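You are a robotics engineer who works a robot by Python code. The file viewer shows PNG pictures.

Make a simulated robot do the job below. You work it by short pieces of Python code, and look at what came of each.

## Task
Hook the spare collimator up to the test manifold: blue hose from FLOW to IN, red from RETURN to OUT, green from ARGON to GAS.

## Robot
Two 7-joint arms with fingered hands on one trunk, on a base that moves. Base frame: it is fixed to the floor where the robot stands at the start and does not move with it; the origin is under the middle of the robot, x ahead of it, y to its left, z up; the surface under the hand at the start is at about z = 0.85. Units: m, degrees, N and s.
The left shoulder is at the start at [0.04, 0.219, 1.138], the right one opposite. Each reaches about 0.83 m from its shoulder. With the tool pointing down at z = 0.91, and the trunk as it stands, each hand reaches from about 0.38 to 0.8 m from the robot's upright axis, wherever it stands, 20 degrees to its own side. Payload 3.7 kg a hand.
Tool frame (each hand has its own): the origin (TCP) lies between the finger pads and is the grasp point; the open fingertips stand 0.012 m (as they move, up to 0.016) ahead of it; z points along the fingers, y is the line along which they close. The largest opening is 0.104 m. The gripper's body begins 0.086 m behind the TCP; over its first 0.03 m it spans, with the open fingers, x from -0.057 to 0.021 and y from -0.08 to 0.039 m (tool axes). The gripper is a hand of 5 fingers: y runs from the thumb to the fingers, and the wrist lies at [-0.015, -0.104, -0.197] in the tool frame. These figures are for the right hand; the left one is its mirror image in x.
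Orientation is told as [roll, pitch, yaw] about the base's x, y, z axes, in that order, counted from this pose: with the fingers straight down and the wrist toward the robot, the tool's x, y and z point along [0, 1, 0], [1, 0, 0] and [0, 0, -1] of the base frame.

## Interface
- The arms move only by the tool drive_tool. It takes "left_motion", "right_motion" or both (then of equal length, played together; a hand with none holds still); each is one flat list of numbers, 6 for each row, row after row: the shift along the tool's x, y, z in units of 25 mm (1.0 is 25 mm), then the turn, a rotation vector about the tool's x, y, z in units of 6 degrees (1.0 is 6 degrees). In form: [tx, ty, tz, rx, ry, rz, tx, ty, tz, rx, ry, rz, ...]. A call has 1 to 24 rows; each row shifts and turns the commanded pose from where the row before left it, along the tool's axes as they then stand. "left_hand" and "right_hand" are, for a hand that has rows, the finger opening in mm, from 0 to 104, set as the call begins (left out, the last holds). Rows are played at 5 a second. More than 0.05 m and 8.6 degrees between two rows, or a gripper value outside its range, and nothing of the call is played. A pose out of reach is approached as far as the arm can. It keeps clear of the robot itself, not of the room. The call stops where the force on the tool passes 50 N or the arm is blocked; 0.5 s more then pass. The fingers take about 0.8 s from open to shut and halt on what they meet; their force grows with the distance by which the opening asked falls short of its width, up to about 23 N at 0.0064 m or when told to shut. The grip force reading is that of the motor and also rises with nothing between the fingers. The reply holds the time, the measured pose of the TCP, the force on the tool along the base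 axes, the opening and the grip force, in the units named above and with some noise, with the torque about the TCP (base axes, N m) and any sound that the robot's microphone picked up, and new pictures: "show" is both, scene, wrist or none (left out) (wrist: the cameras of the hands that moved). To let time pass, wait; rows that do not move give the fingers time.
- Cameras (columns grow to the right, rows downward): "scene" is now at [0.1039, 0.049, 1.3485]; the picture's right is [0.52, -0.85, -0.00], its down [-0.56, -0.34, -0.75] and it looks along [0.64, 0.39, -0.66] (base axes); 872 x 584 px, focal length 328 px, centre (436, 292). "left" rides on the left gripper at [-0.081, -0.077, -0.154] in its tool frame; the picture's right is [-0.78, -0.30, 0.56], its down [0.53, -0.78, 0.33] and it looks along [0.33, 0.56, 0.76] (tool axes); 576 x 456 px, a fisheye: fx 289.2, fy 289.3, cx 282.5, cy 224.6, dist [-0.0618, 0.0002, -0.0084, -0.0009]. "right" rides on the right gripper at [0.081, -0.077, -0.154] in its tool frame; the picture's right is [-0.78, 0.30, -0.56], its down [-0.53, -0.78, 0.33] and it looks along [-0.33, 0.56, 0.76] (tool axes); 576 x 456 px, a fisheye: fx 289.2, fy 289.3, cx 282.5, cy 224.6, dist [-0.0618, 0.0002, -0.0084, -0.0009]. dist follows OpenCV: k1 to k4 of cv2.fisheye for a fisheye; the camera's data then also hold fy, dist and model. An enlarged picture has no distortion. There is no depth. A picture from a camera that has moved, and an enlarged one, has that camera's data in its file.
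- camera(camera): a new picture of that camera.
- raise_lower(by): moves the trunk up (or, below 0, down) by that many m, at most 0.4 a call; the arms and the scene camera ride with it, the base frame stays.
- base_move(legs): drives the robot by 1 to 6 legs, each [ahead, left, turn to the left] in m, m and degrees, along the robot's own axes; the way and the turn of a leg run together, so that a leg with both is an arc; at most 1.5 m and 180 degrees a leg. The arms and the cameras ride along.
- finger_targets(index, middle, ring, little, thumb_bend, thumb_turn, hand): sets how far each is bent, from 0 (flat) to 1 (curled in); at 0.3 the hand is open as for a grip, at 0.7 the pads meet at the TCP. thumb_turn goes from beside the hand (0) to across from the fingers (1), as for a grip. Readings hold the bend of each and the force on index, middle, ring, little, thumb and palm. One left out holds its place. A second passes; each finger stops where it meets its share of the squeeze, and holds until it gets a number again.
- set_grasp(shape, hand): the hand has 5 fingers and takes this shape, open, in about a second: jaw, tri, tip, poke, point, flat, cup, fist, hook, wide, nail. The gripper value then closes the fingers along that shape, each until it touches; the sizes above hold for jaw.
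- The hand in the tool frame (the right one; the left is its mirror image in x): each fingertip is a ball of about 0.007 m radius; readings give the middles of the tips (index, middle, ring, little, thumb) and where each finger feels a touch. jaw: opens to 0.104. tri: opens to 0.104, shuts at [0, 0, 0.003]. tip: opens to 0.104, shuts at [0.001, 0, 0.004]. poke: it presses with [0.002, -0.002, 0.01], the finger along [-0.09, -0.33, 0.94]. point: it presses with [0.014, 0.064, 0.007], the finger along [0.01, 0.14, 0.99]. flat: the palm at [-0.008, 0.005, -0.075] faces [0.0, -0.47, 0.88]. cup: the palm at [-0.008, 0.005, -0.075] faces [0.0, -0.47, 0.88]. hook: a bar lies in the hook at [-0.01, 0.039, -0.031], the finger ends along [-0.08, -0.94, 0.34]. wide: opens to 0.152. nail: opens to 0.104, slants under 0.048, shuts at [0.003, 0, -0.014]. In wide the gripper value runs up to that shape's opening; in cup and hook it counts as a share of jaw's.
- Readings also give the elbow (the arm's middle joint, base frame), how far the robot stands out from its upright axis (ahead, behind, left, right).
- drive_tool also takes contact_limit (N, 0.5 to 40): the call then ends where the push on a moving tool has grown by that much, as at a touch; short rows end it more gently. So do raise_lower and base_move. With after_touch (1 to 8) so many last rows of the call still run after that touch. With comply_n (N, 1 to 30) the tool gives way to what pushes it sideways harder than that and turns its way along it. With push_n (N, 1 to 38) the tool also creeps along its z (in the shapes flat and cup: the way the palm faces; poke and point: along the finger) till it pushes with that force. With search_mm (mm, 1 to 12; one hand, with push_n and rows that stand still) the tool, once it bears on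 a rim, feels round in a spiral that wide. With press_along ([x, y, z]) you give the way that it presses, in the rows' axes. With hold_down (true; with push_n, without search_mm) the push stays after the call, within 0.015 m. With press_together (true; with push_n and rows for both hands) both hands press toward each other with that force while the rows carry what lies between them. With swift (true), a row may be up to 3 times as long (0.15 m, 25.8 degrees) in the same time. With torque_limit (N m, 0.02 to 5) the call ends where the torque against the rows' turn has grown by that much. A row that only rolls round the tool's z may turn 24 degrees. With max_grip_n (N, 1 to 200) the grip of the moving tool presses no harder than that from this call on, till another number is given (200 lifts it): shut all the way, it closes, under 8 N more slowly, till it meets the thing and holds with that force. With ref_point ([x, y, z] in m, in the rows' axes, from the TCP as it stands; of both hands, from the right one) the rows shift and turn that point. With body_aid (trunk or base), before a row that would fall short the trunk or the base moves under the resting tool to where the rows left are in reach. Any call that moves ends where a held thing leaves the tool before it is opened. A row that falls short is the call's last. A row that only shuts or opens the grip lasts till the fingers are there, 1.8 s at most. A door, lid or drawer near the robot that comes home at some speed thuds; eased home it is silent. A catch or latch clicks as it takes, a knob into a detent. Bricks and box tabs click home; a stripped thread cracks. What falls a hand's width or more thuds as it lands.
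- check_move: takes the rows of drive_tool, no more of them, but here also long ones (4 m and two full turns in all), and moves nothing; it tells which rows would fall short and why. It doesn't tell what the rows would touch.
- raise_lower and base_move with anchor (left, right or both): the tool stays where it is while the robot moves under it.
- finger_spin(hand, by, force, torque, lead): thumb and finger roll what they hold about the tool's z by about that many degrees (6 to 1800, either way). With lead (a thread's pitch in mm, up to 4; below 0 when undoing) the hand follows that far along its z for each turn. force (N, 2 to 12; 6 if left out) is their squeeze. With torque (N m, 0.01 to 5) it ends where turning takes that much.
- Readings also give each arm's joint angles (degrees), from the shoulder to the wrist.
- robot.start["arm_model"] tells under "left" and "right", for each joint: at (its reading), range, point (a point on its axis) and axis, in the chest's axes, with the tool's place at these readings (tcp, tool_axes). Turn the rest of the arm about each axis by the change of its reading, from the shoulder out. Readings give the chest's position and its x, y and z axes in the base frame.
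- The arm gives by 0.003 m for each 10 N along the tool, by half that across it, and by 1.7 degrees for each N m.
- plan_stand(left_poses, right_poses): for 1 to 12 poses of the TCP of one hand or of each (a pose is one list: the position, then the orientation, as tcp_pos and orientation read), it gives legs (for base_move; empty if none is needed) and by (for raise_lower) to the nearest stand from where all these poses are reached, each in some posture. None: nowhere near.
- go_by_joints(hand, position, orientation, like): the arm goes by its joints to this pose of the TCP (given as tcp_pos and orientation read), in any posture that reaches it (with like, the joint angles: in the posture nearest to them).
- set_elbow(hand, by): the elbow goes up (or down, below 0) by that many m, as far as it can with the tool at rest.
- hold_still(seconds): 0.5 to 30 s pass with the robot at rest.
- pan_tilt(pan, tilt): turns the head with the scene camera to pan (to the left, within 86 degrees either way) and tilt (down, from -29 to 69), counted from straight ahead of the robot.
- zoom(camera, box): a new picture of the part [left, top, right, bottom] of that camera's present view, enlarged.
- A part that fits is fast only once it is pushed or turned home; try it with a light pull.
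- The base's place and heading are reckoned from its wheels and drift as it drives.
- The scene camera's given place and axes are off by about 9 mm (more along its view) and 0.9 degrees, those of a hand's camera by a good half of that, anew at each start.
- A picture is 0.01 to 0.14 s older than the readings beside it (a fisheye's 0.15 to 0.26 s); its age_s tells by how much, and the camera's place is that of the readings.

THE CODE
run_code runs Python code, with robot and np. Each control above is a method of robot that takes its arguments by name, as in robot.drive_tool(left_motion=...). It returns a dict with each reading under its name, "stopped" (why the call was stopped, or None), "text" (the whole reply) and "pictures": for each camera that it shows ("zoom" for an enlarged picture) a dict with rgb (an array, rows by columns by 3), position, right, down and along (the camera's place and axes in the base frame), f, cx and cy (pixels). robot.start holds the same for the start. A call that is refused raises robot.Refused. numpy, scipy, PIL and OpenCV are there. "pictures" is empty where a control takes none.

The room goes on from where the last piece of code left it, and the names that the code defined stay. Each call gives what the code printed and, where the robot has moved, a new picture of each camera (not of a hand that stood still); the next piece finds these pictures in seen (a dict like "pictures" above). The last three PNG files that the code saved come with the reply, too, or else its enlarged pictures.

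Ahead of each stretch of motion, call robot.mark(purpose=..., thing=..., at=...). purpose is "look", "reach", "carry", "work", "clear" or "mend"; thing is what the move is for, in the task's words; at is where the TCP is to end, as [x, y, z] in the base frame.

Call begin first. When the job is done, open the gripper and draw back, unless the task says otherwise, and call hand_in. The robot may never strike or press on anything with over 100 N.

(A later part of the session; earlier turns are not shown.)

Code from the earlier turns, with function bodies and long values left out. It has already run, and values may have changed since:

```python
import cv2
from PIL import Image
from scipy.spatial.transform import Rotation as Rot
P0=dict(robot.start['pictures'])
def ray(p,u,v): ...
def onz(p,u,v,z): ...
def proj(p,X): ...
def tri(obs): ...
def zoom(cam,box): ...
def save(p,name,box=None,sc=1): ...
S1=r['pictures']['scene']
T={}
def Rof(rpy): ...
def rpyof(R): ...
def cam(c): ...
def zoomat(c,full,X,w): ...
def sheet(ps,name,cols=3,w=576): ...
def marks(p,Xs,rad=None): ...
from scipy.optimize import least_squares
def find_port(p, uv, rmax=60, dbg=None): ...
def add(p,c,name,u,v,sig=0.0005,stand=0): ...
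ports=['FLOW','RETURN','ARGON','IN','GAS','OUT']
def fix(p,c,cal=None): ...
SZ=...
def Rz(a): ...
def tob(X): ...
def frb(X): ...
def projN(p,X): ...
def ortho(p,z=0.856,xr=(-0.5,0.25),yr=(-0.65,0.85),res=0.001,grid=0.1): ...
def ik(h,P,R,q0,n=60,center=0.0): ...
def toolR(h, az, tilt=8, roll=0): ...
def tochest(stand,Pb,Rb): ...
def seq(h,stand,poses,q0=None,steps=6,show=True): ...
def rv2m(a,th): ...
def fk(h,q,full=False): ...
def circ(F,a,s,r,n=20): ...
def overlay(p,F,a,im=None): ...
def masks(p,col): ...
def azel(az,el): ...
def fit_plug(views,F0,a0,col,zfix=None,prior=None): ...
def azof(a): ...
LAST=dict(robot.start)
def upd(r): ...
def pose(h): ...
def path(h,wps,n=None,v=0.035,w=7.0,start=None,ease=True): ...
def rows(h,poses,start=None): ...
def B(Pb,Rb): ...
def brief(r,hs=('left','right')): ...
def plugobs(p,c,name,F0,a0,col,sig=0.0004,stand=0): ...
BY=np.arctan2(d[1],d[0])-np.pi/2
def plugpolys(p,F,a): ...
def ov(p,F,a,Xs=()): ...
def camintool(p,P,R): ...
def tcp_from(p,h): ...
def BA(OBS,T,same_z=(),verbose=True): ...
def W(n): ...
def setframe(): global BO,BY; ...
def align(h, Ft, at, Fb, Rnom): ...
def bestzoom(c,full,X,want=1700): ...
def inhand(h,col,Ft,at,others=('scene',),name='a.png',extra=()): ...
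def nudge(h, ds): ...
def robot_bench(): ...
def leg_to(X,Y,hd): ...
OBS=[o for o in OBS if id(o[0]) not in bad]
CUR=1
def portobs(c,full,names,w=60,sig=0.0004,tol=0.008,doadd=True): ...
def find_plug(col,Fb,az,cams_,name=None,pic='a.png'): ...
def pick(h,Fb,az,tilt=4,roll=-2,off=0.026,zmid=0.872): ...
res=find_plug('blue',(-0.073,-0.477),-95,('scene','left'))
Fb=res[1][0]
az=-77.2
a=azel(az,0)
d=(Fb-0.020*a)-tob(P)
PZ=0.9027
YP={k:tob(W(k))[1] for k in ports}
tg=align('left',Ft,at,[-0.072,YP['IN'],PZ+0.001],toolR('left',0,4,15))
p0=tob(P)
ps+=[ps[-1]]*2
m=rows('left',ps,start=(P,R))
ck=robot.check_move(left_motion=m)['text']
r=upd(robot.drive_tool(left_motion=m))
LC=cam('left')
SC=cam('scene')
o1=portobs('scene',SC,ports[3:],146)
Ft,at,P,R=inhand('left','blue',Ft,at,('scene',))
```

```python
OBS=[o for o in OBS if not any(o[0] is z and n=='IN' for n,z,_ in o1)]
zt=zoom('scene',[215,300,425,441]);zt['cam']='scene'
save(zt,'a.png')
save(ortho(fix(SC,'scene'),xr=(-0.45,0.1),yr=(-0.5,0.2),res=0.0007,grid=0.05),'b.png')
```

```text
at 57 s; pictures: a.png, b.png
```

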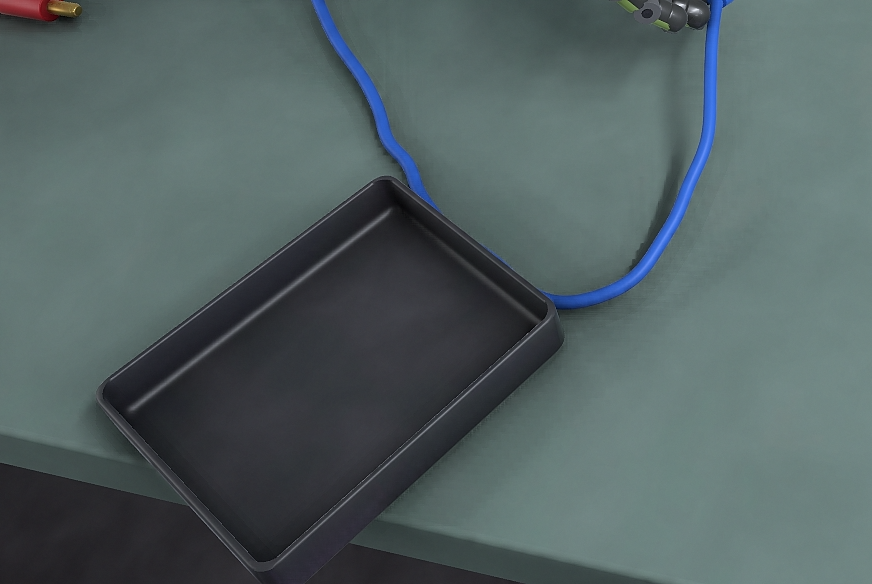

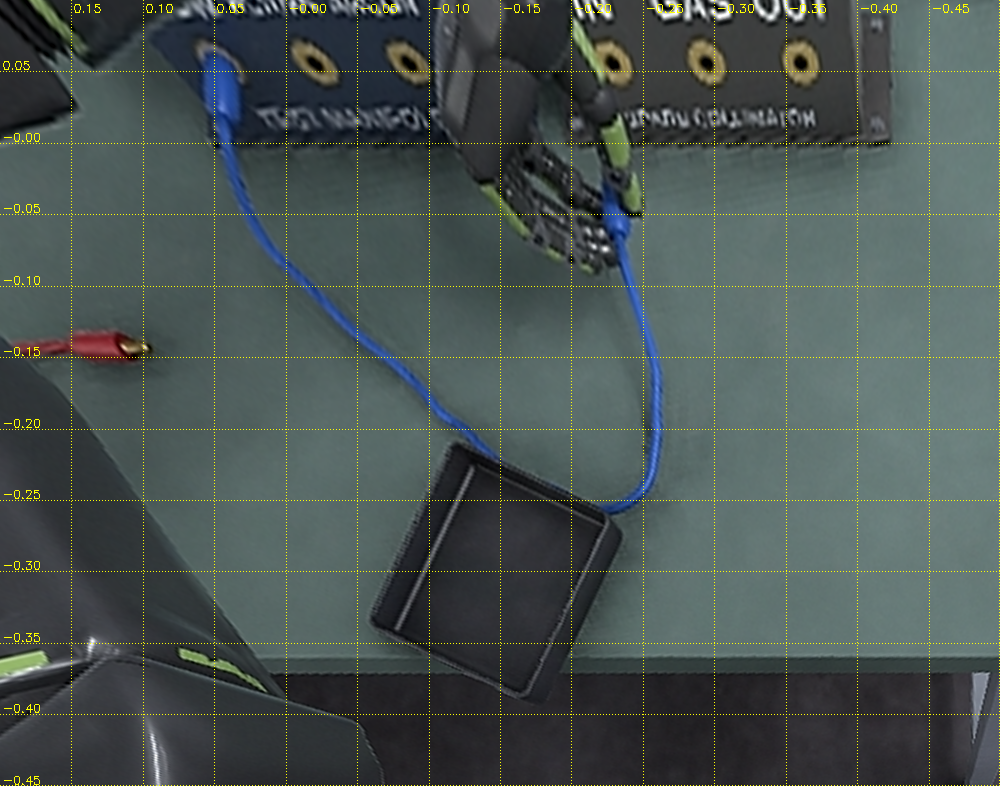

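```python
_masks0=masks
def masks(p,col):
    m,g,occ=_masks0(p,col)
    sc=p.get('sc')
    if sc:
        k=int(sc*0.0075)|1;mo=cv2.morphologyEx(m.astype(np.uint8),cv2.MORPH_OPEN,cv2.getStructuringElement(cv2.MORPH_ELLIPSE,(k,k)))
        k2=int(sc*0.0012)|1;mo=cv2.dilate(mo,cv2.getStructuringElement(cv2.MORPH_ELLIPSE,(k2,k2)))>0
        if p.get('cam')=='scene': occ=occ|(m&~mo);m=m&mo
    hsv=cv2.cvtColor(p['rgb'],cv2.COLOR_RGB2HSV).astype(float)
    grey=(hsv[...,1]/255<0.13)|((abs(hsv[...,0]*2-225)<30)&(hsv[...,2]<90))
    return m,g,occ|(grey&~m&~g)
def inhand(h,col,Ft,at,others=('scene',),name='a.png',extra=(),w_el=0.0):
    full={c:cam(c) for c in (h,)+tuple(others)};P,R=tcp_from(full[h],h);F=P+R@Ft;a=R@at
    zs=[zoomat('scene',fix(full[c],c),F-0.01*a,100) if c=='scene' else bestzoom(c,full[c],F,1400) for c in full];zs=[z for z in zs if z is not None]
    for z in zs: z['sc']=z['f']/np.linalg.norm(F-z['position'])
    Ff,af=fit_plug([fix(z,z['cam']) for z in zs],F,a,col)
    print('in tool',R.T@(Ff-P),R.T@af,'bench',tob(Ff),'tip',tob(Ff+0.016*af),np.round(azof(af),1),'TCP',tob(P))
    ims=[]
    for z in zs:
        im=ov(z,Ff,af,[W(k) for k in ports]+list(extra)+[Ff-0.034*af]);u,v=proj(fix(z,z['cam']),Ff-0.008*af);w=int(min(576,z['sc']*0.085))
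        l=int(np.clip(u-w/2,0,im.shape[1]-w));t=int(np.clip(v-w/2,0,im.shape[0]-w));ims.append(cv2.resize(im[t:t+w,l:l+w],(576,576),interpolation=cv2.INTER_CUBIC))
    sheet(ims,name,len(ims));global ZS;ZS=zs
    return R.T@(Ff-P),R.T@af,P,R
Ft,at,P,R=inhand('left','blue',Ft,at,('scene',))
LC=cam('left');zi=zoomat('left',fix(LC,'left'),W('IN'),70);zg=zoomat('left',fix(LC,'left'),W('GAS'),70)
sheet([marks(fix(z,'left'),[W(k) for k in ports]) for z in (zi,zg)],'b.png',2)
```

```text
in tool [-0.0194  0.0017  0.0073] [-0.999   0.0097  0.0427] bench [-0.0745 -0.2489  0.8982] tip [-0.0585 -0.2483  0.898 ] [ 2.2 -0.9] TCP [-0.0941 -0.2494  0.9051]
at 57 s; pictures: a.png, b.png
```

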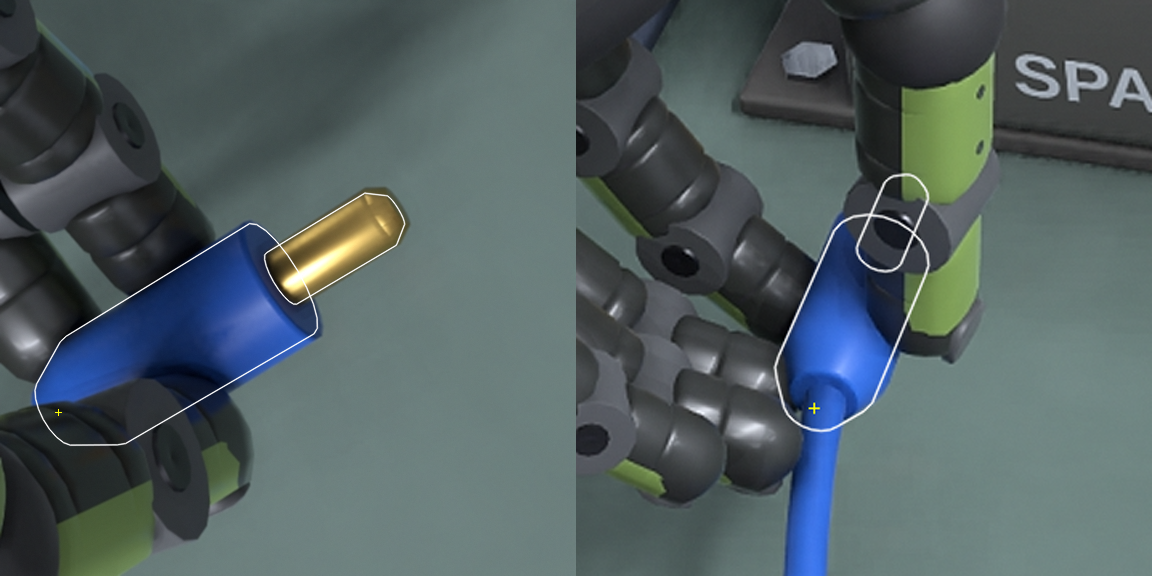

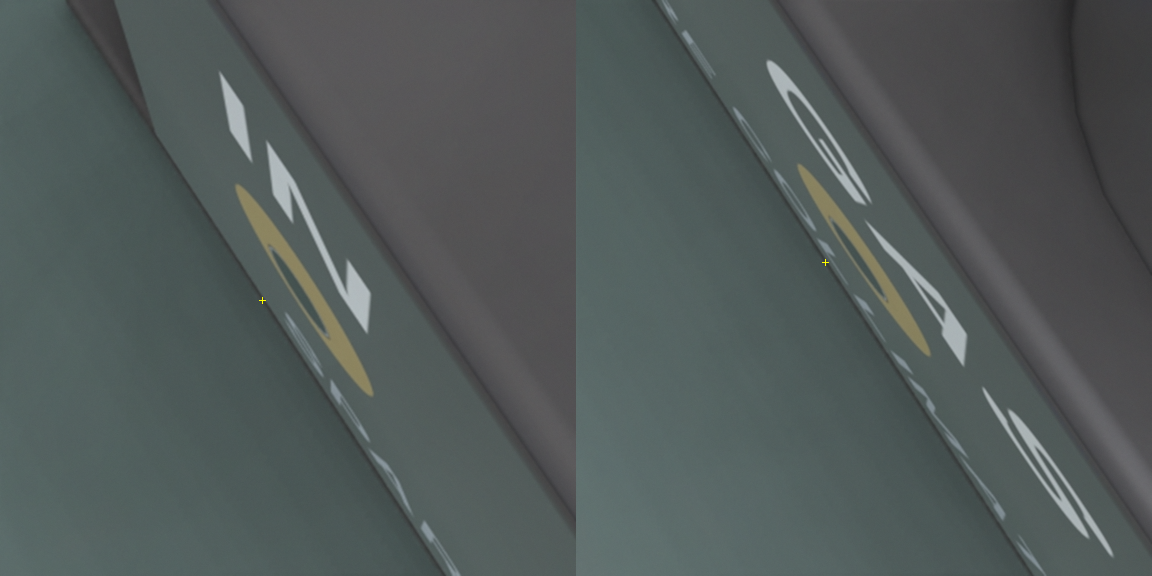

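```python
add(zi,'left','IN',300,292,0.0004,CUR);add(zg,'left','GAS',285.5,261,0.0004,CUR)
zo=zoomat('left',fix(LC,'left'),W('OUT'),50);za=zoomat('left',fix(LC,'left'),W('ARGON'),50)
BA(OBS,T,SZ);setframe();YP={k:tob(W(k))[1] for k in ports}
Ft,at,P,R=inhand('left','blue',Ft,at,('scene',))
zt=zoomat('left',LC,P+R@[0,0,-0.005],110)
sheet([marks(fix(z,'left'),[W(k) for k in ports]) for z in (zi,zo)]+[marks(fix(zt,'left'),P+np.array(LAST['left_fingertips'])@R.T,0.007)],'b.png',3)
print(tob(pose('left')[0]))
```

```text
scene [ -4.4   2.9 -12.7] [-0.52 -0.19  0.39] sd [0.9 1.  0.5] [0.08 0.07 0.04]
left [-0.4  0.1 -5.5] [-0.21  0.65  0.18] sd [0.8 0.8 1. ] [0.14 0.12 0.05]
right [-1.1  0.9  4.6] [ 0.04  0.02 -0.11] sd [0.7 0.7 0.7] [0.11 0.09 0.08]
stand 1 [-1.1655 -0.8001] -0.3307281105747388
ARGON [ 0.6885 -0.1064  0.9016] [0.5 0.4 0.5] ['s0.3', 's0.3', 'r0.4', 'l0.9', 'r1.0', 'l0.3', 's0.2', 's0.2', 'l0.7']
FLOW [0.6495 0.0071 0.9016] [0.5 0.4 0.5] ['s0.5', 's0.1', 'r0.3', 'l1.0', 'r0.1', 's0.1', 'l0.3']
GAS [ 0.7508 -0.2856  0.9019] [0.6 0.6 0.6] ['s0.2', 's0.1', 'r0.1', 'l0.6', 's0.1', 's0.3', 'l0.2', 's0.2', 'l0.5']
IN [ 0.7312 -0.229   0.9019] [0.6 0.6 0.6] ['s0.2', 's0.1', 'r0.0', 'l0.7', 's0.1', 's0.2', 'l0.4', 'l0.3']
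OUT [ 0.7705 -0.3422  0.9019] [0.7 0.6 0.6] ['s0.4', 's0.1', 'r0.3', 's0.1', 's0.4', 'l0.2', 's0.4']
RETURN [ 0.669  -0.0497  0.9016] [0.5 0.4 0.5] ['s0.3', 's0.1', 'r0.2', 'l1.2', 'r0.6', 'l0.3', 's0.0', 's0.1']
bLF [0.5882 0.1684 0.8603] [0.5 0.4 0.5] ['r0.2', 's0.1', 's0.4', 'l0.4', 's0.1', 'r1.1']
bRF [ 0.7436 -0.4636  0.861 ] [1.  0.8 0.6] ['s0.2', 'l0.8', 's0.1', 'l1.4']
gRF [ 0.9287 -0.4242  0.8606] [1.4 1.  0.5] ['l0.0']
rRF [0.4752 0.0616 0.8602] [0.7 0.5 0.8] ['s0.3', 's0.5', 'l1.3']
in tool [-0.0178  0.0039  0.0092] [-0.9918  0.0558  0.1152] bench [-0.0771 -0.248   0.8957] tip [-0.0612 -0.247   0.8942] [ 3.6 -5.7] TCP [-0.0951 -0.2501  0.9051]
[-0.0941 -0.2515  0.9068]
at 57 s; pictures: a.png, b.png
```

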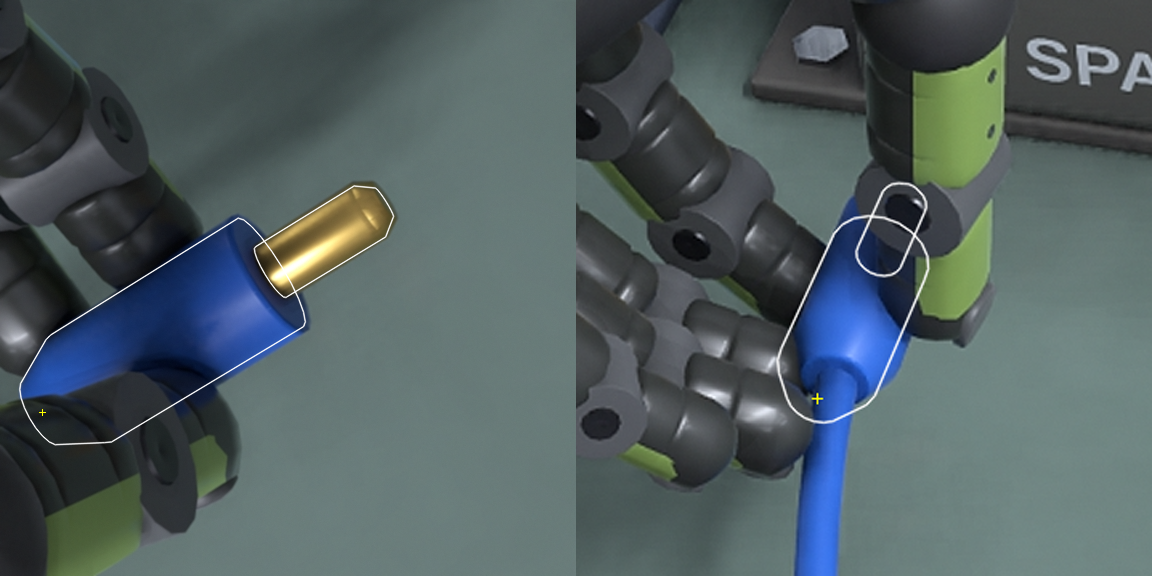

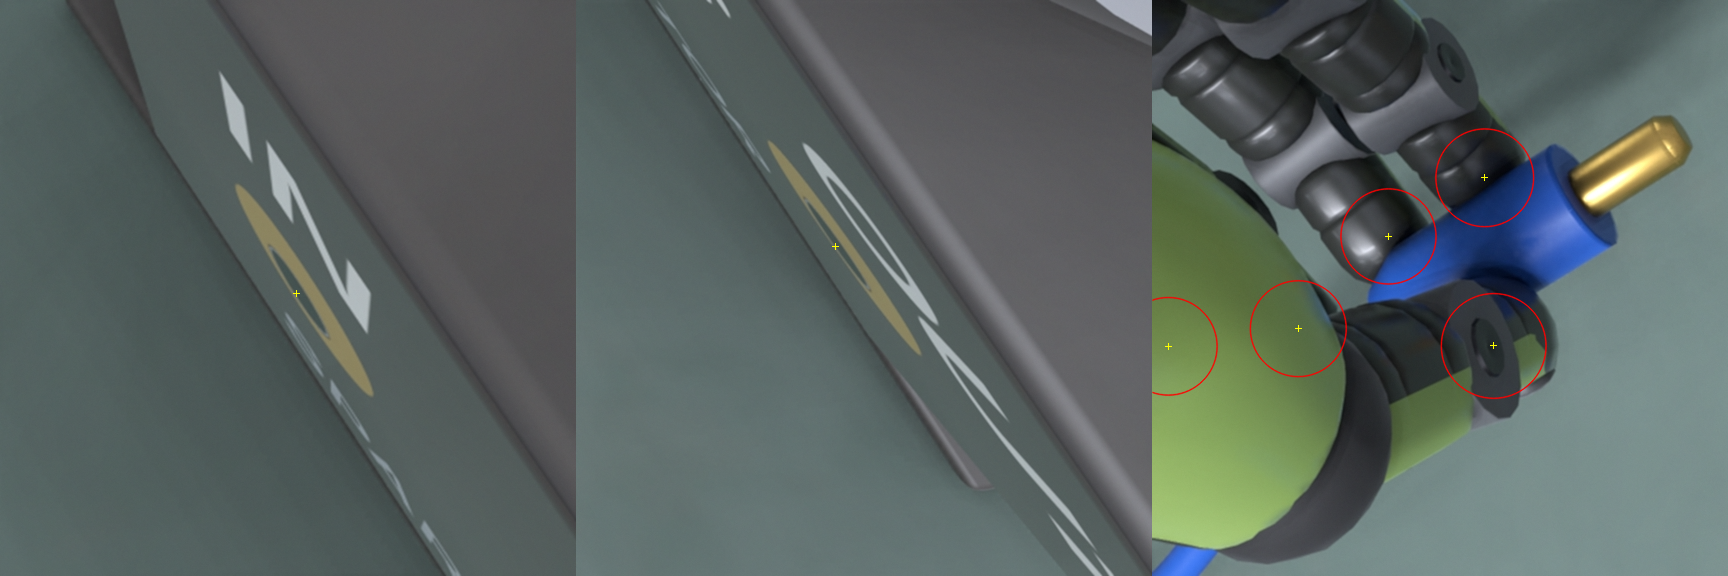

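```python
SC=cam('scene');F=P+R@np.array([-0.02,0.001,0.005])
zh=zoomat('left',fix(LC,'left'),F+R@[0.002,0,0],90);zs=zoomat('scene',fix(SC,'scene'),F+R@[0.02,0,0],40)
print(zh['f'],zs['f'])
def gridded(p,sc=1.5,step=50):
    im=cv2.resize(p['rgb'],None,fx=sc,fy=sc,interpolation=cv2.INTER_CUBIC)
    for u in range(0,p['rgb'].shape[1],step):
        for v in range(0,p['rgb'].shape[0],step): cv2.circle(im,(int(u*sc),int(v*sc)),1,(255,255,0),-1)
    return im
Image.fromarray(cv2.resize(zh['rgb'],None,fx=2,fy=2,interpolation=cv2.INTER_CUBIC)).save('a.png');save(zs,'b.png')
```

```text
1755.7 5247.6
at 57 s; pictures: a.png, b.png
```

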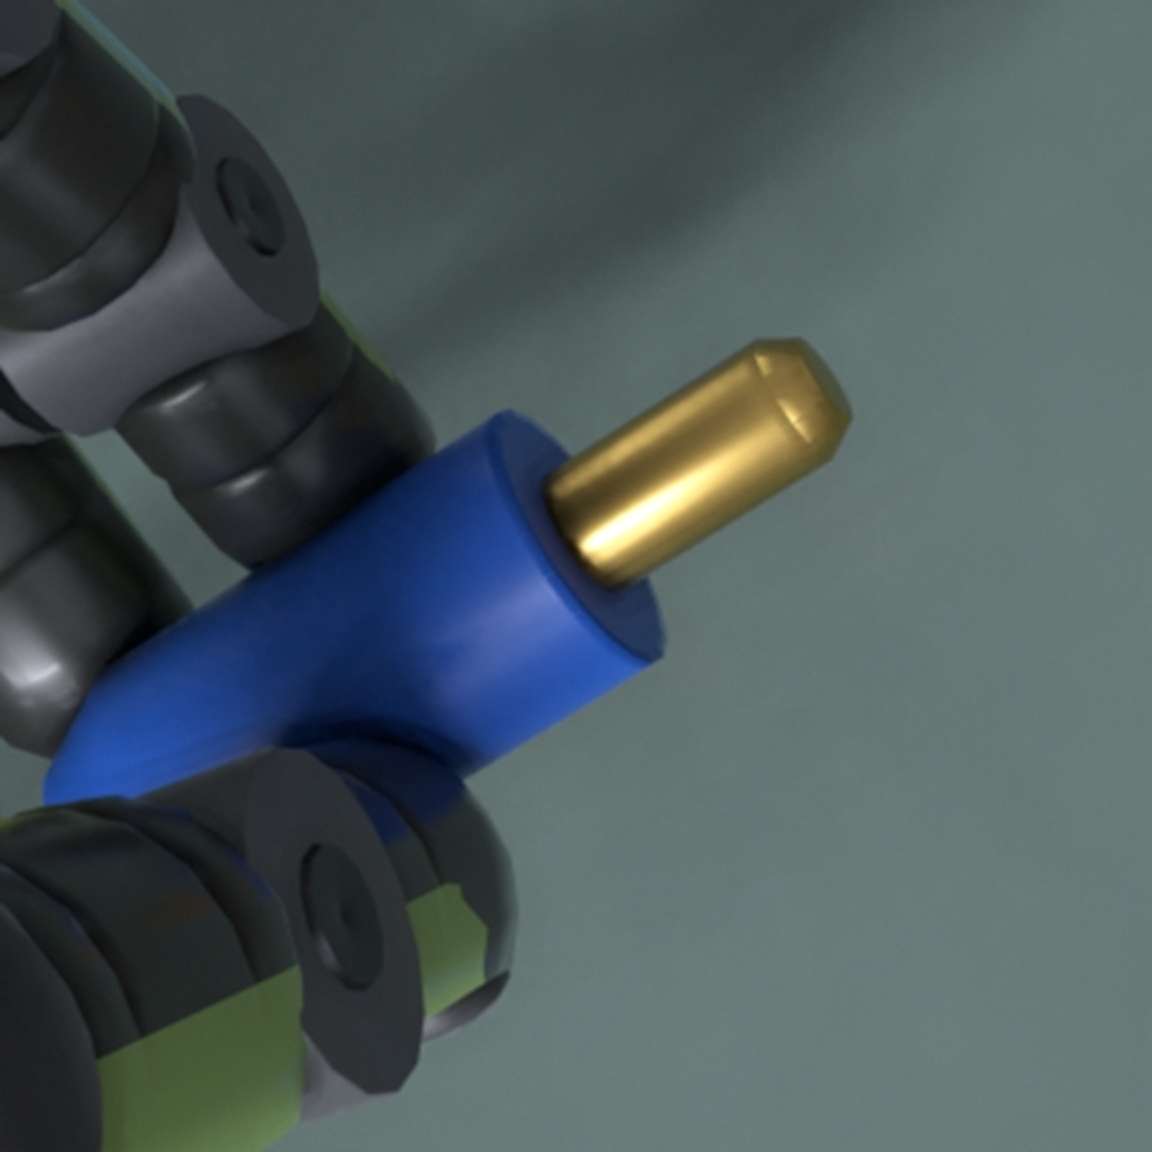

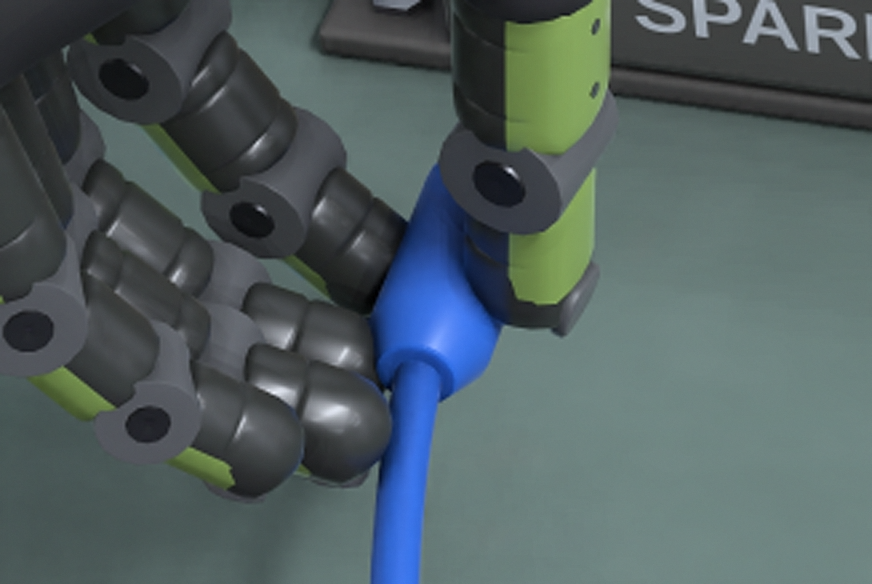

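```python
def fit_pts(h,P,R,zh,face,tip,ratio,zs=None,rear=None,zprior=0.0045):
    qh=fix(zh,h);qs=fix(zs,'scene') if zs else None;s=1 if h=='right' else -1
    def un(x): a=np.array([s,x[3],x[4]]);return P+R@x[:3],R@a/np.linalg.norm(a)
    def dist(q,uv,X): o,d=ray(q,*uv);w=X-o;return w-d*(w@d)
    def res(x):
        F,a=un(x);o,d=ray(qh,*face);off=dist(qh,face,F)
        r=list(off/0.0007)+list((dist(qh,tip,F+0.016*a)-off)/0.00025)+[(-a@d-ratio)/0.025,(x[2]-abs(x[0])*x[4]-zprior)/0.0015]
        if qs: r+=list(dist(qs,rear,F-0.034*a)/0.0008)
        return r
    so=least_squares(res,[0.02*s,0,0.005,0,0],x_scale=[.001,.001,.001,.03,.03]);F,a=un(so.x)
    print('in tool',R.T@(F-P),R.T@a,'bench',tob(F),'tip',tob(F+0.016*a),np.round(azof(a),1),'res',np.round(so.fun,1))
    return R.T@(F-P),R.T@a
Ft,at=fit_pts('left',P,R,zh,(290.3,267),(413,189),0.30,zs,(420,378))
sheet([ov(zh,P+R@Ft,R@at),ov(zs,P+R@Ft,R@at)[:,148:724]],'a.png',2)
```

```text
in tool [-0.0198  0.0008  0.0045] [-0.9993  0.0359  0.0141] bench [-0.0752 -0.2497  0.9011] tip [-0.0592 -0.2486  0.9011] [4.  0.3] res [ 0.5 -0.8 -0.2 -0.6  0.5  0.3 -0.  -0.2 -0.5  0.9  0.3]
at 57 s; pictures: a.png
```

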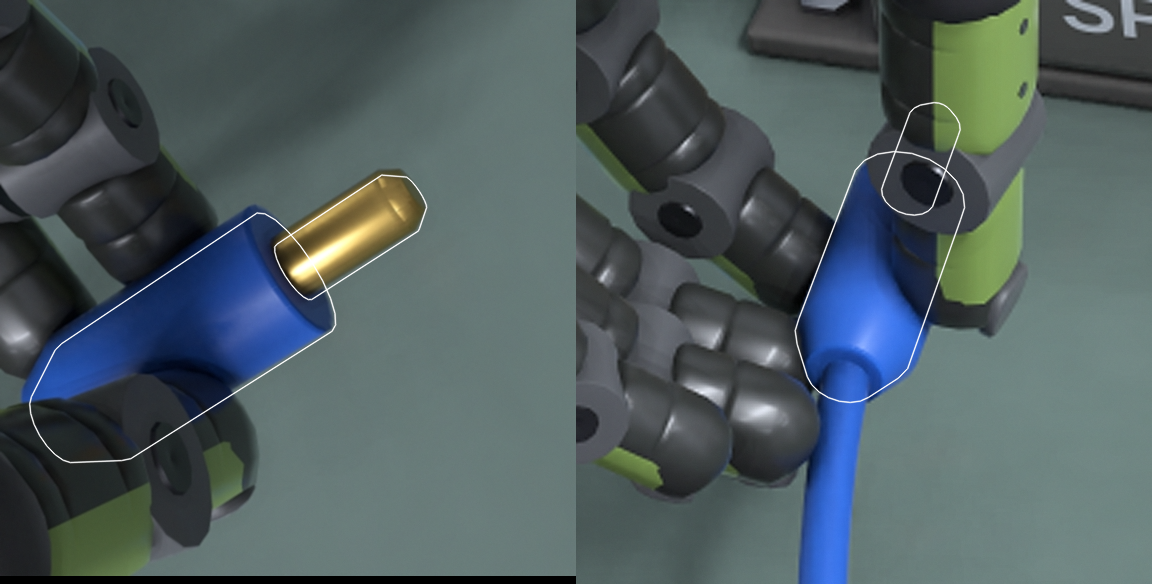

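```python
at=np.array([-0.9997,0.008,0.02]);at/=np.linalg.norm(at);Ft=np.array([-0.0198,0.0014,0.0045]);PZ=0.9023
tg=align('left',Ft,at,[-0.020,YP['IN'],PZ],Rz(BY).T@R);tg=(tg[0],Rot.from_rotvec(Rz(BY)@[0,-np.radians(1),0]).as_matrix()@tg[1])
Pm=(P+pose('left')[0])/2;print(tob(P),tob(Pm),tob(tg[0]))
ps=path('left',[tg],n=5,start=(P,R))+[tg]*2
r=upd(robot.drive_tool(left_motion=rows('left',ps,start=(P,R))));brief(r,['left'])
def look(h,Ft,at,name='a.png'):
    HC=cam(h);SC=cam('scene');P,R=tcp_from(HC,h);F=P+R@Ft;a=R@at
    zh=zoomat(h,fix(HC,h),F,90);zs=zoomat('scene',fix(SC,'scene'),F-0.01*a,40)
    print('TCP cam',tob(P),'read',tob(pose(h)[0]),'front',tob(F),'tip',tob(F+0.016*a),np.round(azof(a),1))
    ex=[W(k) for k in ports]+[F-0.034*a]
    sheet([ov(zh,F,a,ex),ov(zs,F,a,ex)],name,2);return P,R,zh,zs
P,R,zh,zs=look('left',Ft,at)
```

```text
[-0.0951 -0.2501  0.9051] [-0.0946 -0.2508  0.906 ] [-0.0399 -0.2499  0.9066]
t 58.5 stopped None
left bench [-0.0399 -0.2502  0.9068] rpy [-2.7, 15.3, 108.0] F [-0.6  0.8 -0.1] w 0.0053 ff [13.3, 6.3, 0.1, 0.0, 20.8, 0.0] q [94.3, 40.8, -98.8, 75.3, 77.1, -98.0, 133.3]
left_mean force : [-0.24, 0.17, -0.26]
left_touch : [[-0.0065, 0.0098, 0.0052], [0.0097, 0.0082, 0.0059], None, None, [-0.0006, -0.0055, 0.0044]]
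right_mean force : [0.05, -0.13, -0.68]
left joints allow a turn about the tool's z of : [110.0, -60.0]
TCP cam [-0.0394 -0.2504  0.9075] read [-0.0399 -0.2502  0.9068] front [-0.0194 -0.2503  0.9037] tip [-0.0034 -0.2503  0.9041] [-0.1  1.3]
at 58 s; pictures: scene, left, a.png
```

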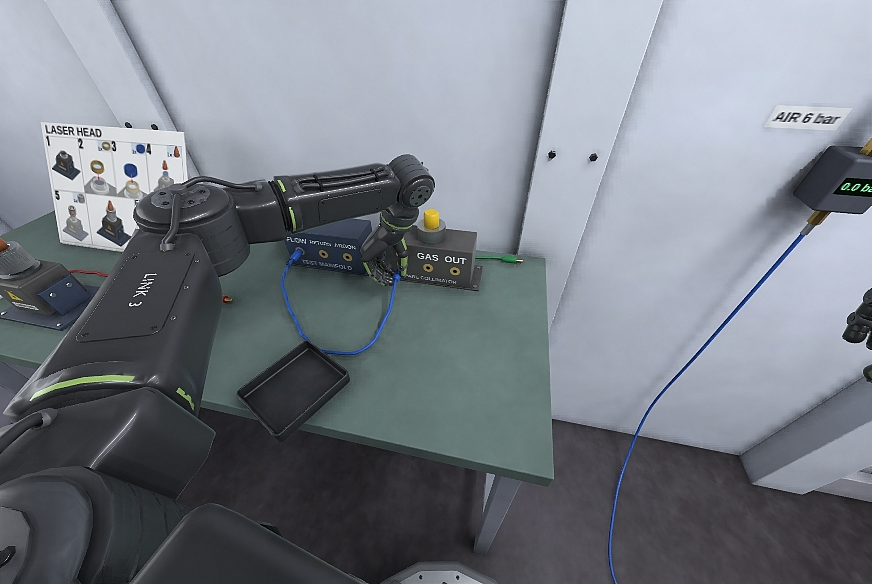

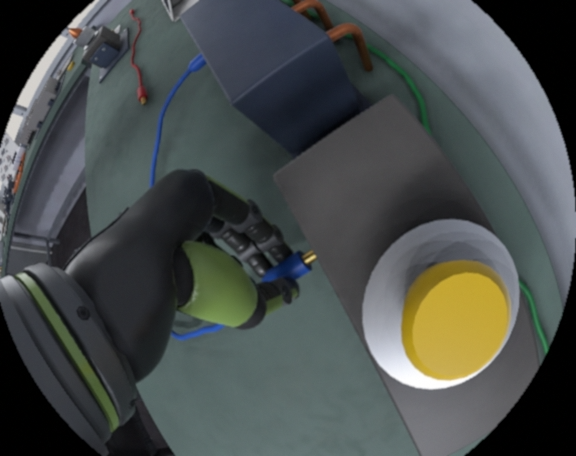

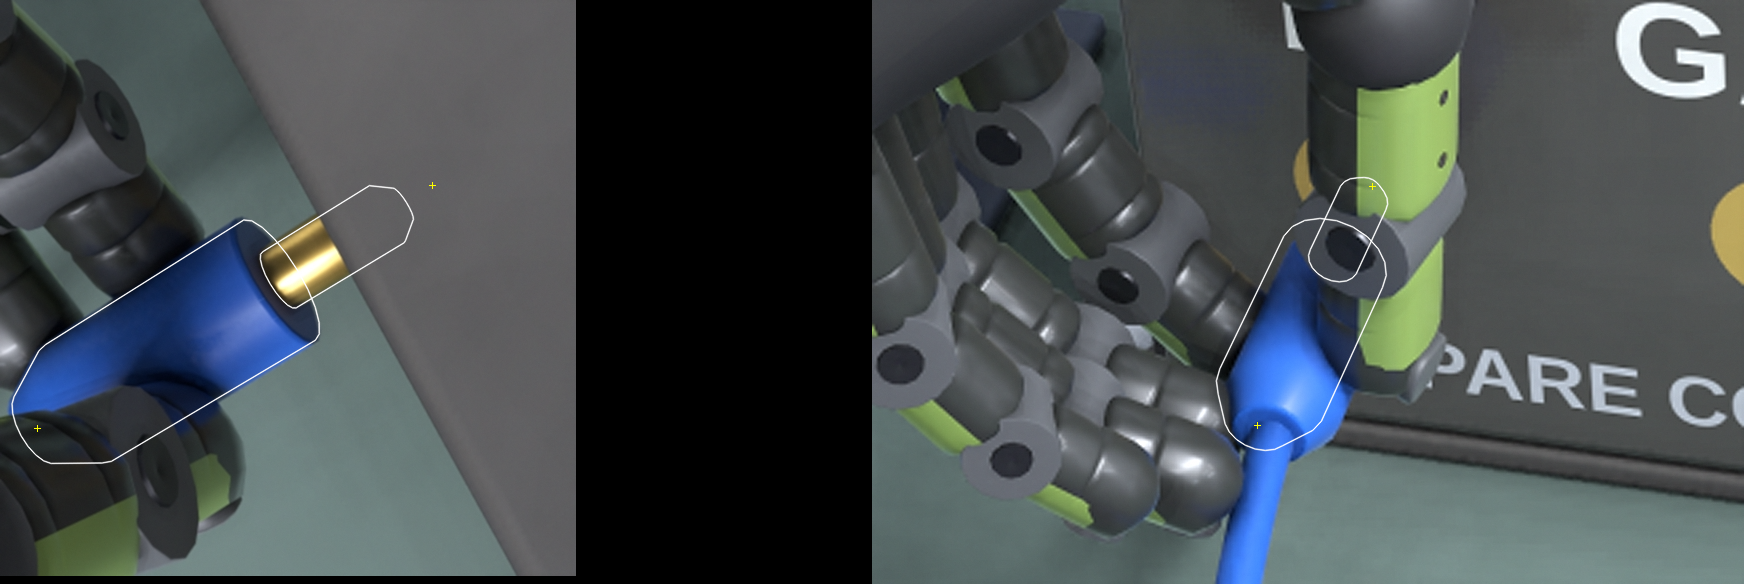

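```python
robot.mark(purpose='work',thing='blue hose into IN',at=list(P+Rz(BY)@[0.0194,0,0]))
r=upd(robot.drive_tool(left_motion=nudge('left',[[0.0005,0.0016,-0.0008]]+[[0.003,0,0]]*6+[[0,0,0]]),contact_limit=5));brief(r,['left'])
P,R,zh,zs=look('left',Ft,at)
```

```text
t 60.4 stopped stopped in row 7 (left hand): the force on the tool changed by as much as was asked; the commanded pose now lies on the row's line, as far along as the tool got
left bench [-0.0268 -0.2493  0.9061] rpy [-2.5, 15.1, 108.0] F [ 3.3  0.1 -0.8] w 0.0052 ff [13.3, 6.1, 0.0, 0.1, 20.5, 0.0] q [93.8, 39.1, -98.5, 70.9, 76.7, -97.6, 130.7]
left_touch : [[-0.0062, 0.0086, 0.0047], [0.0096, 0.0081, 0.0064], None, None, [-0.0024, -0.006, 0.0039]]
left joints allow a turn about the tool's z of : [110.0, -50.0]
stopped in row 7 (left hand) : the force on the tool changed by as much as was asked; the commanded pose now lies on the row's line, as far along as the tool got
TCP cam [-0.0278 -0.2503  0.9064] read [-0.0268 -0.2493  0.9061] front [-0.0078 -0.2502  0.9025] tip [ 0.0082 -0.2502  0.9028] [-0.1  1.1]
at 60 s; pictures: scene, left, a.png
```

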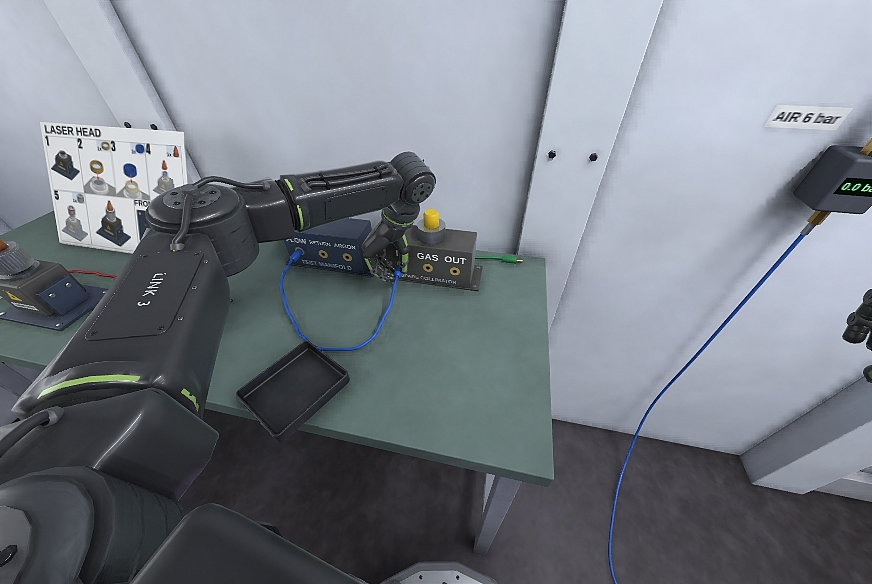

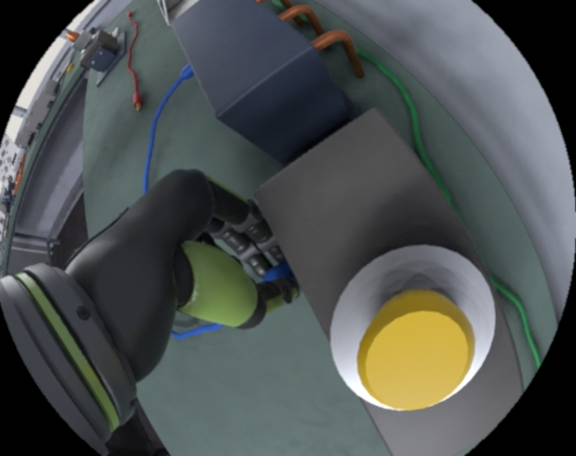

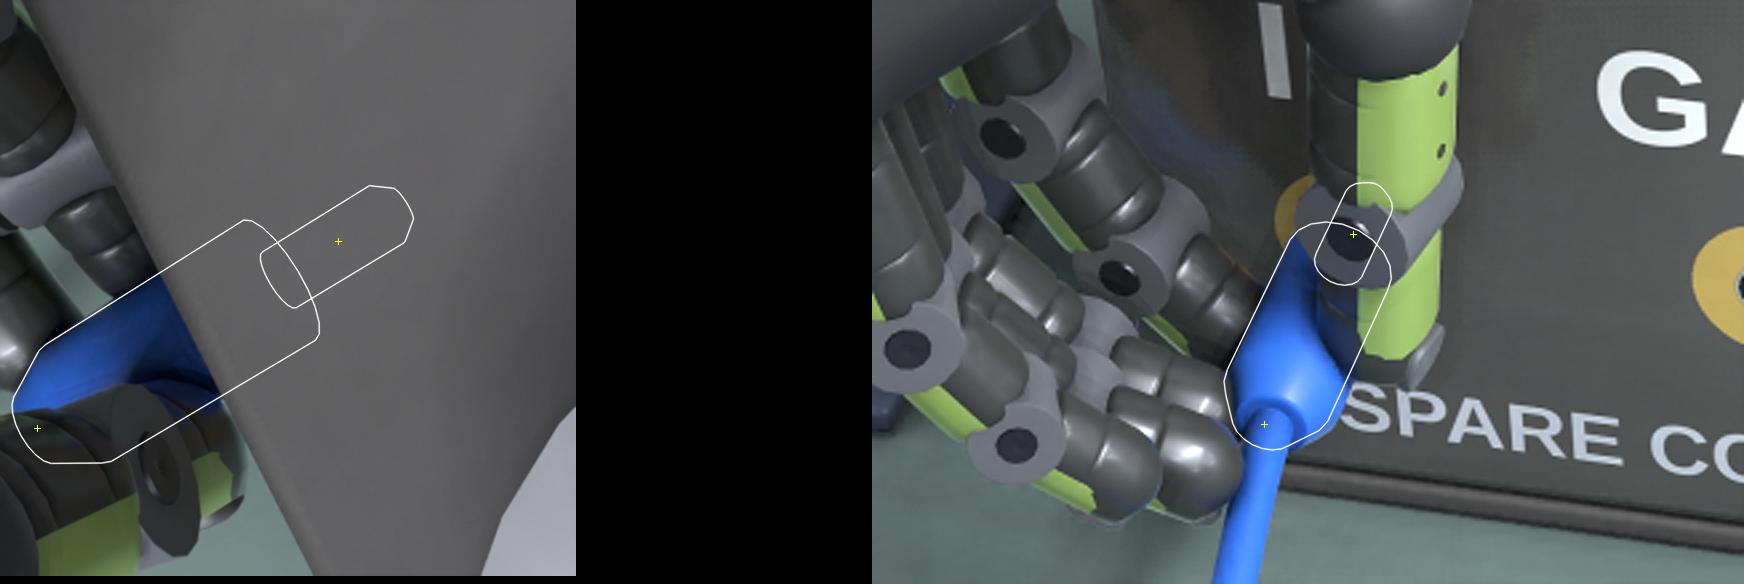

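```python
def pushrows(h,dist,n,tilt=0,lat=(0,0)):
    P,R=pose(h);piv=P+R@[0,0,0.0045];ps=[]
    for k in range(1,n+1):
        Q=Rot.from_rotvec(Rz(BY)@[0,-np.radians(tilt)*min(1,2*k/n),0]).as_matrix()
        ps.append((piv+Q@(P-piv)+Rz(BY)@np.array([dist,lat[0],lat[1]])*k/n,Q@R))
    return rows(h,ps+[ps[-1]]*2)
r=upd(robot.drive_tool(left_motion=pushrows('left',0.017,6,3,(-0.001,0)),contact_limit=34));brief(r,['left']);print(r['left_fingertips'])
def seatview(h,port,name='a.png'):
    SC=cam('scene');HC=cam(h);F=W(port)-Rz(BY)@[0.001,0,0];a=Rz(BY)@[1,0,0]
    zs=zoomat('scene',fix(SC,'scene'),F-0.015*a,40);zh=zoomat(h,fix(HC,h),F-0.02*a,96)
    sheet([ov(zh,F,a,[F-0.034*a]),ov(zs,F,a,[F-0.034*a])],name,2)
seatview('left','IN')
```

```text
t 62.2 stopped None
left bench [-0.0177 -0.2477  0.9053] rpy [-4.9, 15.1, 107.3] F [-15.1   1.2   0.6] w 0.0051 ff [12.8, 11.0, 0.1, 0.0, 21.0, 0.1] q [93.2, 38.4, -98.3, 69.4, 74.9, -95.6, 130.7]
left_mean force : [-14.17, -3.99, -0.7]
left_touch : [[-0.0058, 0.0092, 0.0052], [0.011, 0.0089, 0.0066], None, None, [-0.0004, -0.0063, 0.0044]]
right_mean force : [-0.29, 0.07, -0.19]
left joints allow a turn about the tool's z of : [100.0, -50.0]
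heard : snap
[[-0.0063, 0.0126, 0.005], [0.0132, 0.0135, 0.0049], [0.0284, 0.006, 0.0], [0.0421, 0.0075, -0.0115], [0.0005, -0.0108, 0.003]]
at 62 s; pictures: scene, left, a.png
```

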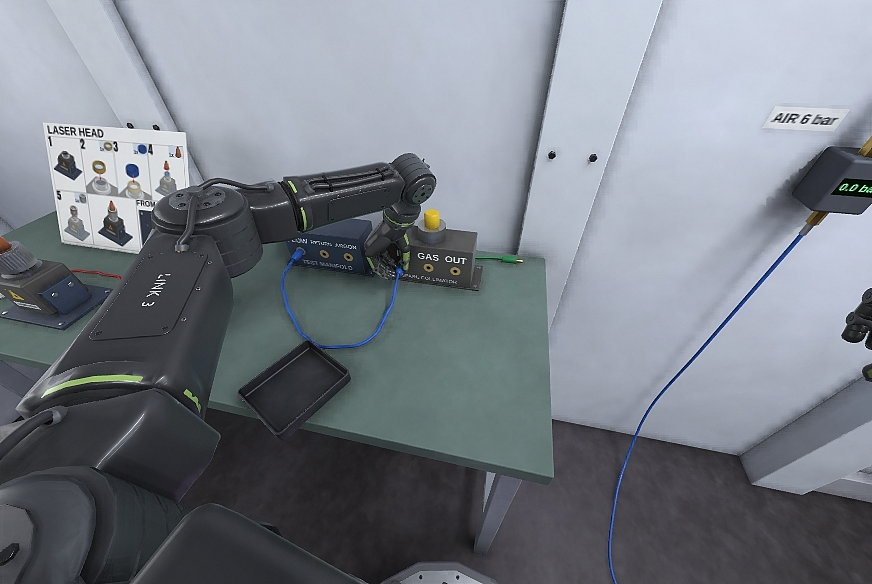

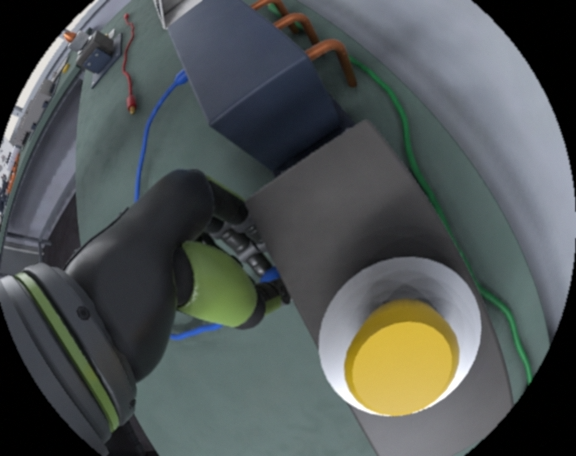

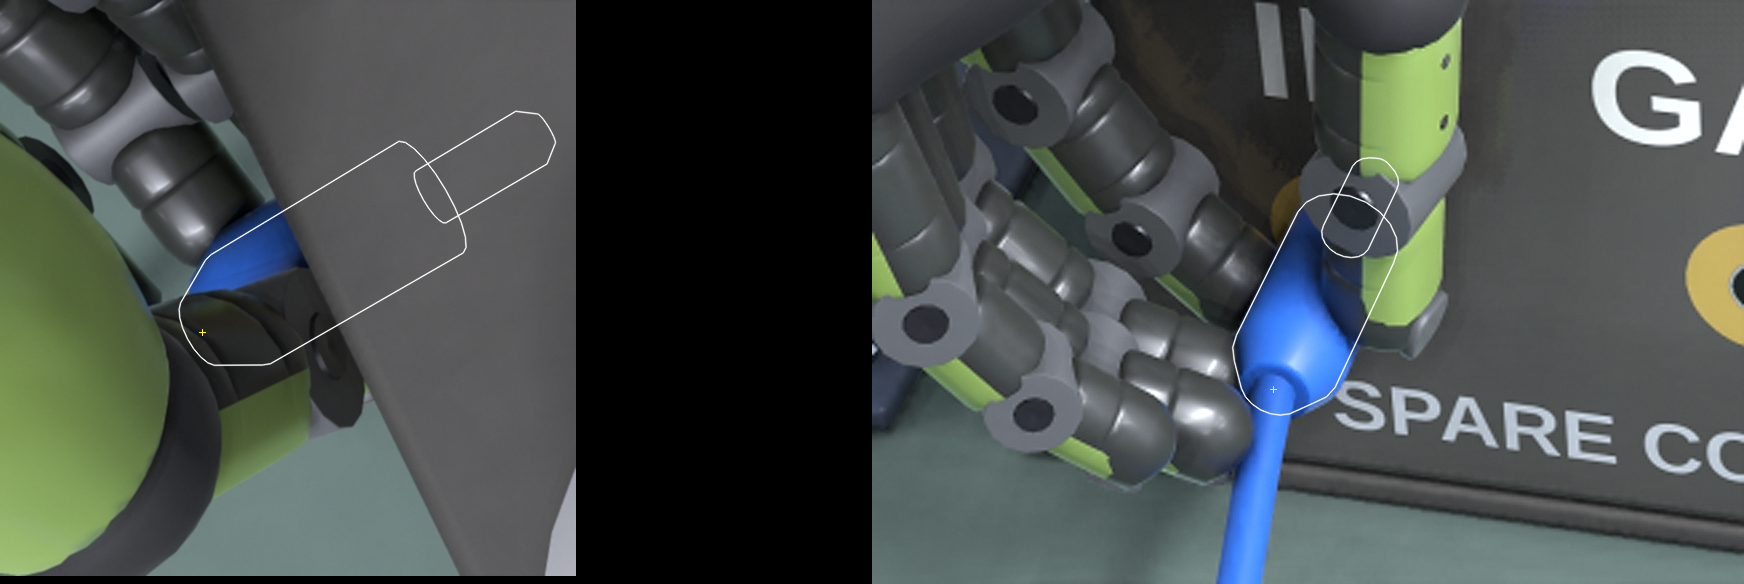

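```python
robot.mark(purpose='work',thing='blue hose in IN, light pull',at=list(pose('left')[0]-Rz(BY)@[0.003,0,0]))
r=upd(robot.drive_tool(left_motion=nudge('left',[[-0.003,0,0]]*3+[[0,0,0]]*3)));brief(r,['left'])
SC=cam('scene');zt=zoom('scene',[215,300,425,441]);zt['cam']='scene'
def traypts(p,uvs,z,fr=None):
    X=np.array([onz(p,u,v,z) for u,v in uvs]);return X
def tray_overlay(p,c,yaw,L=0.14,Wd=0.115,h=0.025,fr=frb):
    im=p['rgb'].copy()
    for z,colr in ((0.853,(255,0,0)),(0.853+h,(255,255,0))):
        X=np.array([[c[0],c[1],z]+Rz(np.radians(yaw))@[sx*L/2,sy*Wd/2,0] for sx,sy in ((1,1),(1,-1),(-1,-1),(-1,1))])
        cv2.polylines(im,[((projN(p,fr(X))-0.5)*16).astype(np.int32)],True,colr,1,cv2.LINE_AA,4)
    return im
def frb0(X):
    o=T['FLOW']*[1,1,0];d=T['FLOW']-T['OUT'];return np.array(X)@Rz(np.arctan2(d[1],d[0])-np.pi/2).T+o
q0=fix(P0['scene'],'scene');q1=fix(S1,'scene')
a_=tray_overlay(q0,(-0.206,-0.227),0,fr=frb0)[360:540,680:872];b_=tray_overlay(q1,(-0.206,-0.227),0,fr=frb0)[260:380,480:608]
sheet([cv2.resize(a_,None,fx=3,fy=3),cv2.resize(b_,None,fx=4.5,fy=4.5)],'a.png',2)
save(tray_overlay(fix(zt,'scene'),(-0.308,-0.155),-25),'b.png')
```

```text
t 63.5 stopped None
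left bench [-0.0199 -0.2485  0.9056] rpy [-5.7, 15.2, 107.2] F [-0.   2.7 -1.2] w 0.005 ff [13.6, 8.1, 0.0, 0.0, 19.5, 0.0] q [93.4, 39.5, -98.0, 72.0, 74.4, -95.7, 132.3]
left_mean force : [-1.13, 2.02, -0.59]
left_touch : [[-0.0074, 0.0108, 0.0046], [0.0103, 0.0086, 0.0058], None, None, [-0.0009, -0.0058, 0.0038]]
right_mean force : [-0.13, -0.07, -0.04]
left joints allow a turn about the tool's z of : [100.0, -50.0]
at 64 s; pictures: scene, a.png, b.png
```

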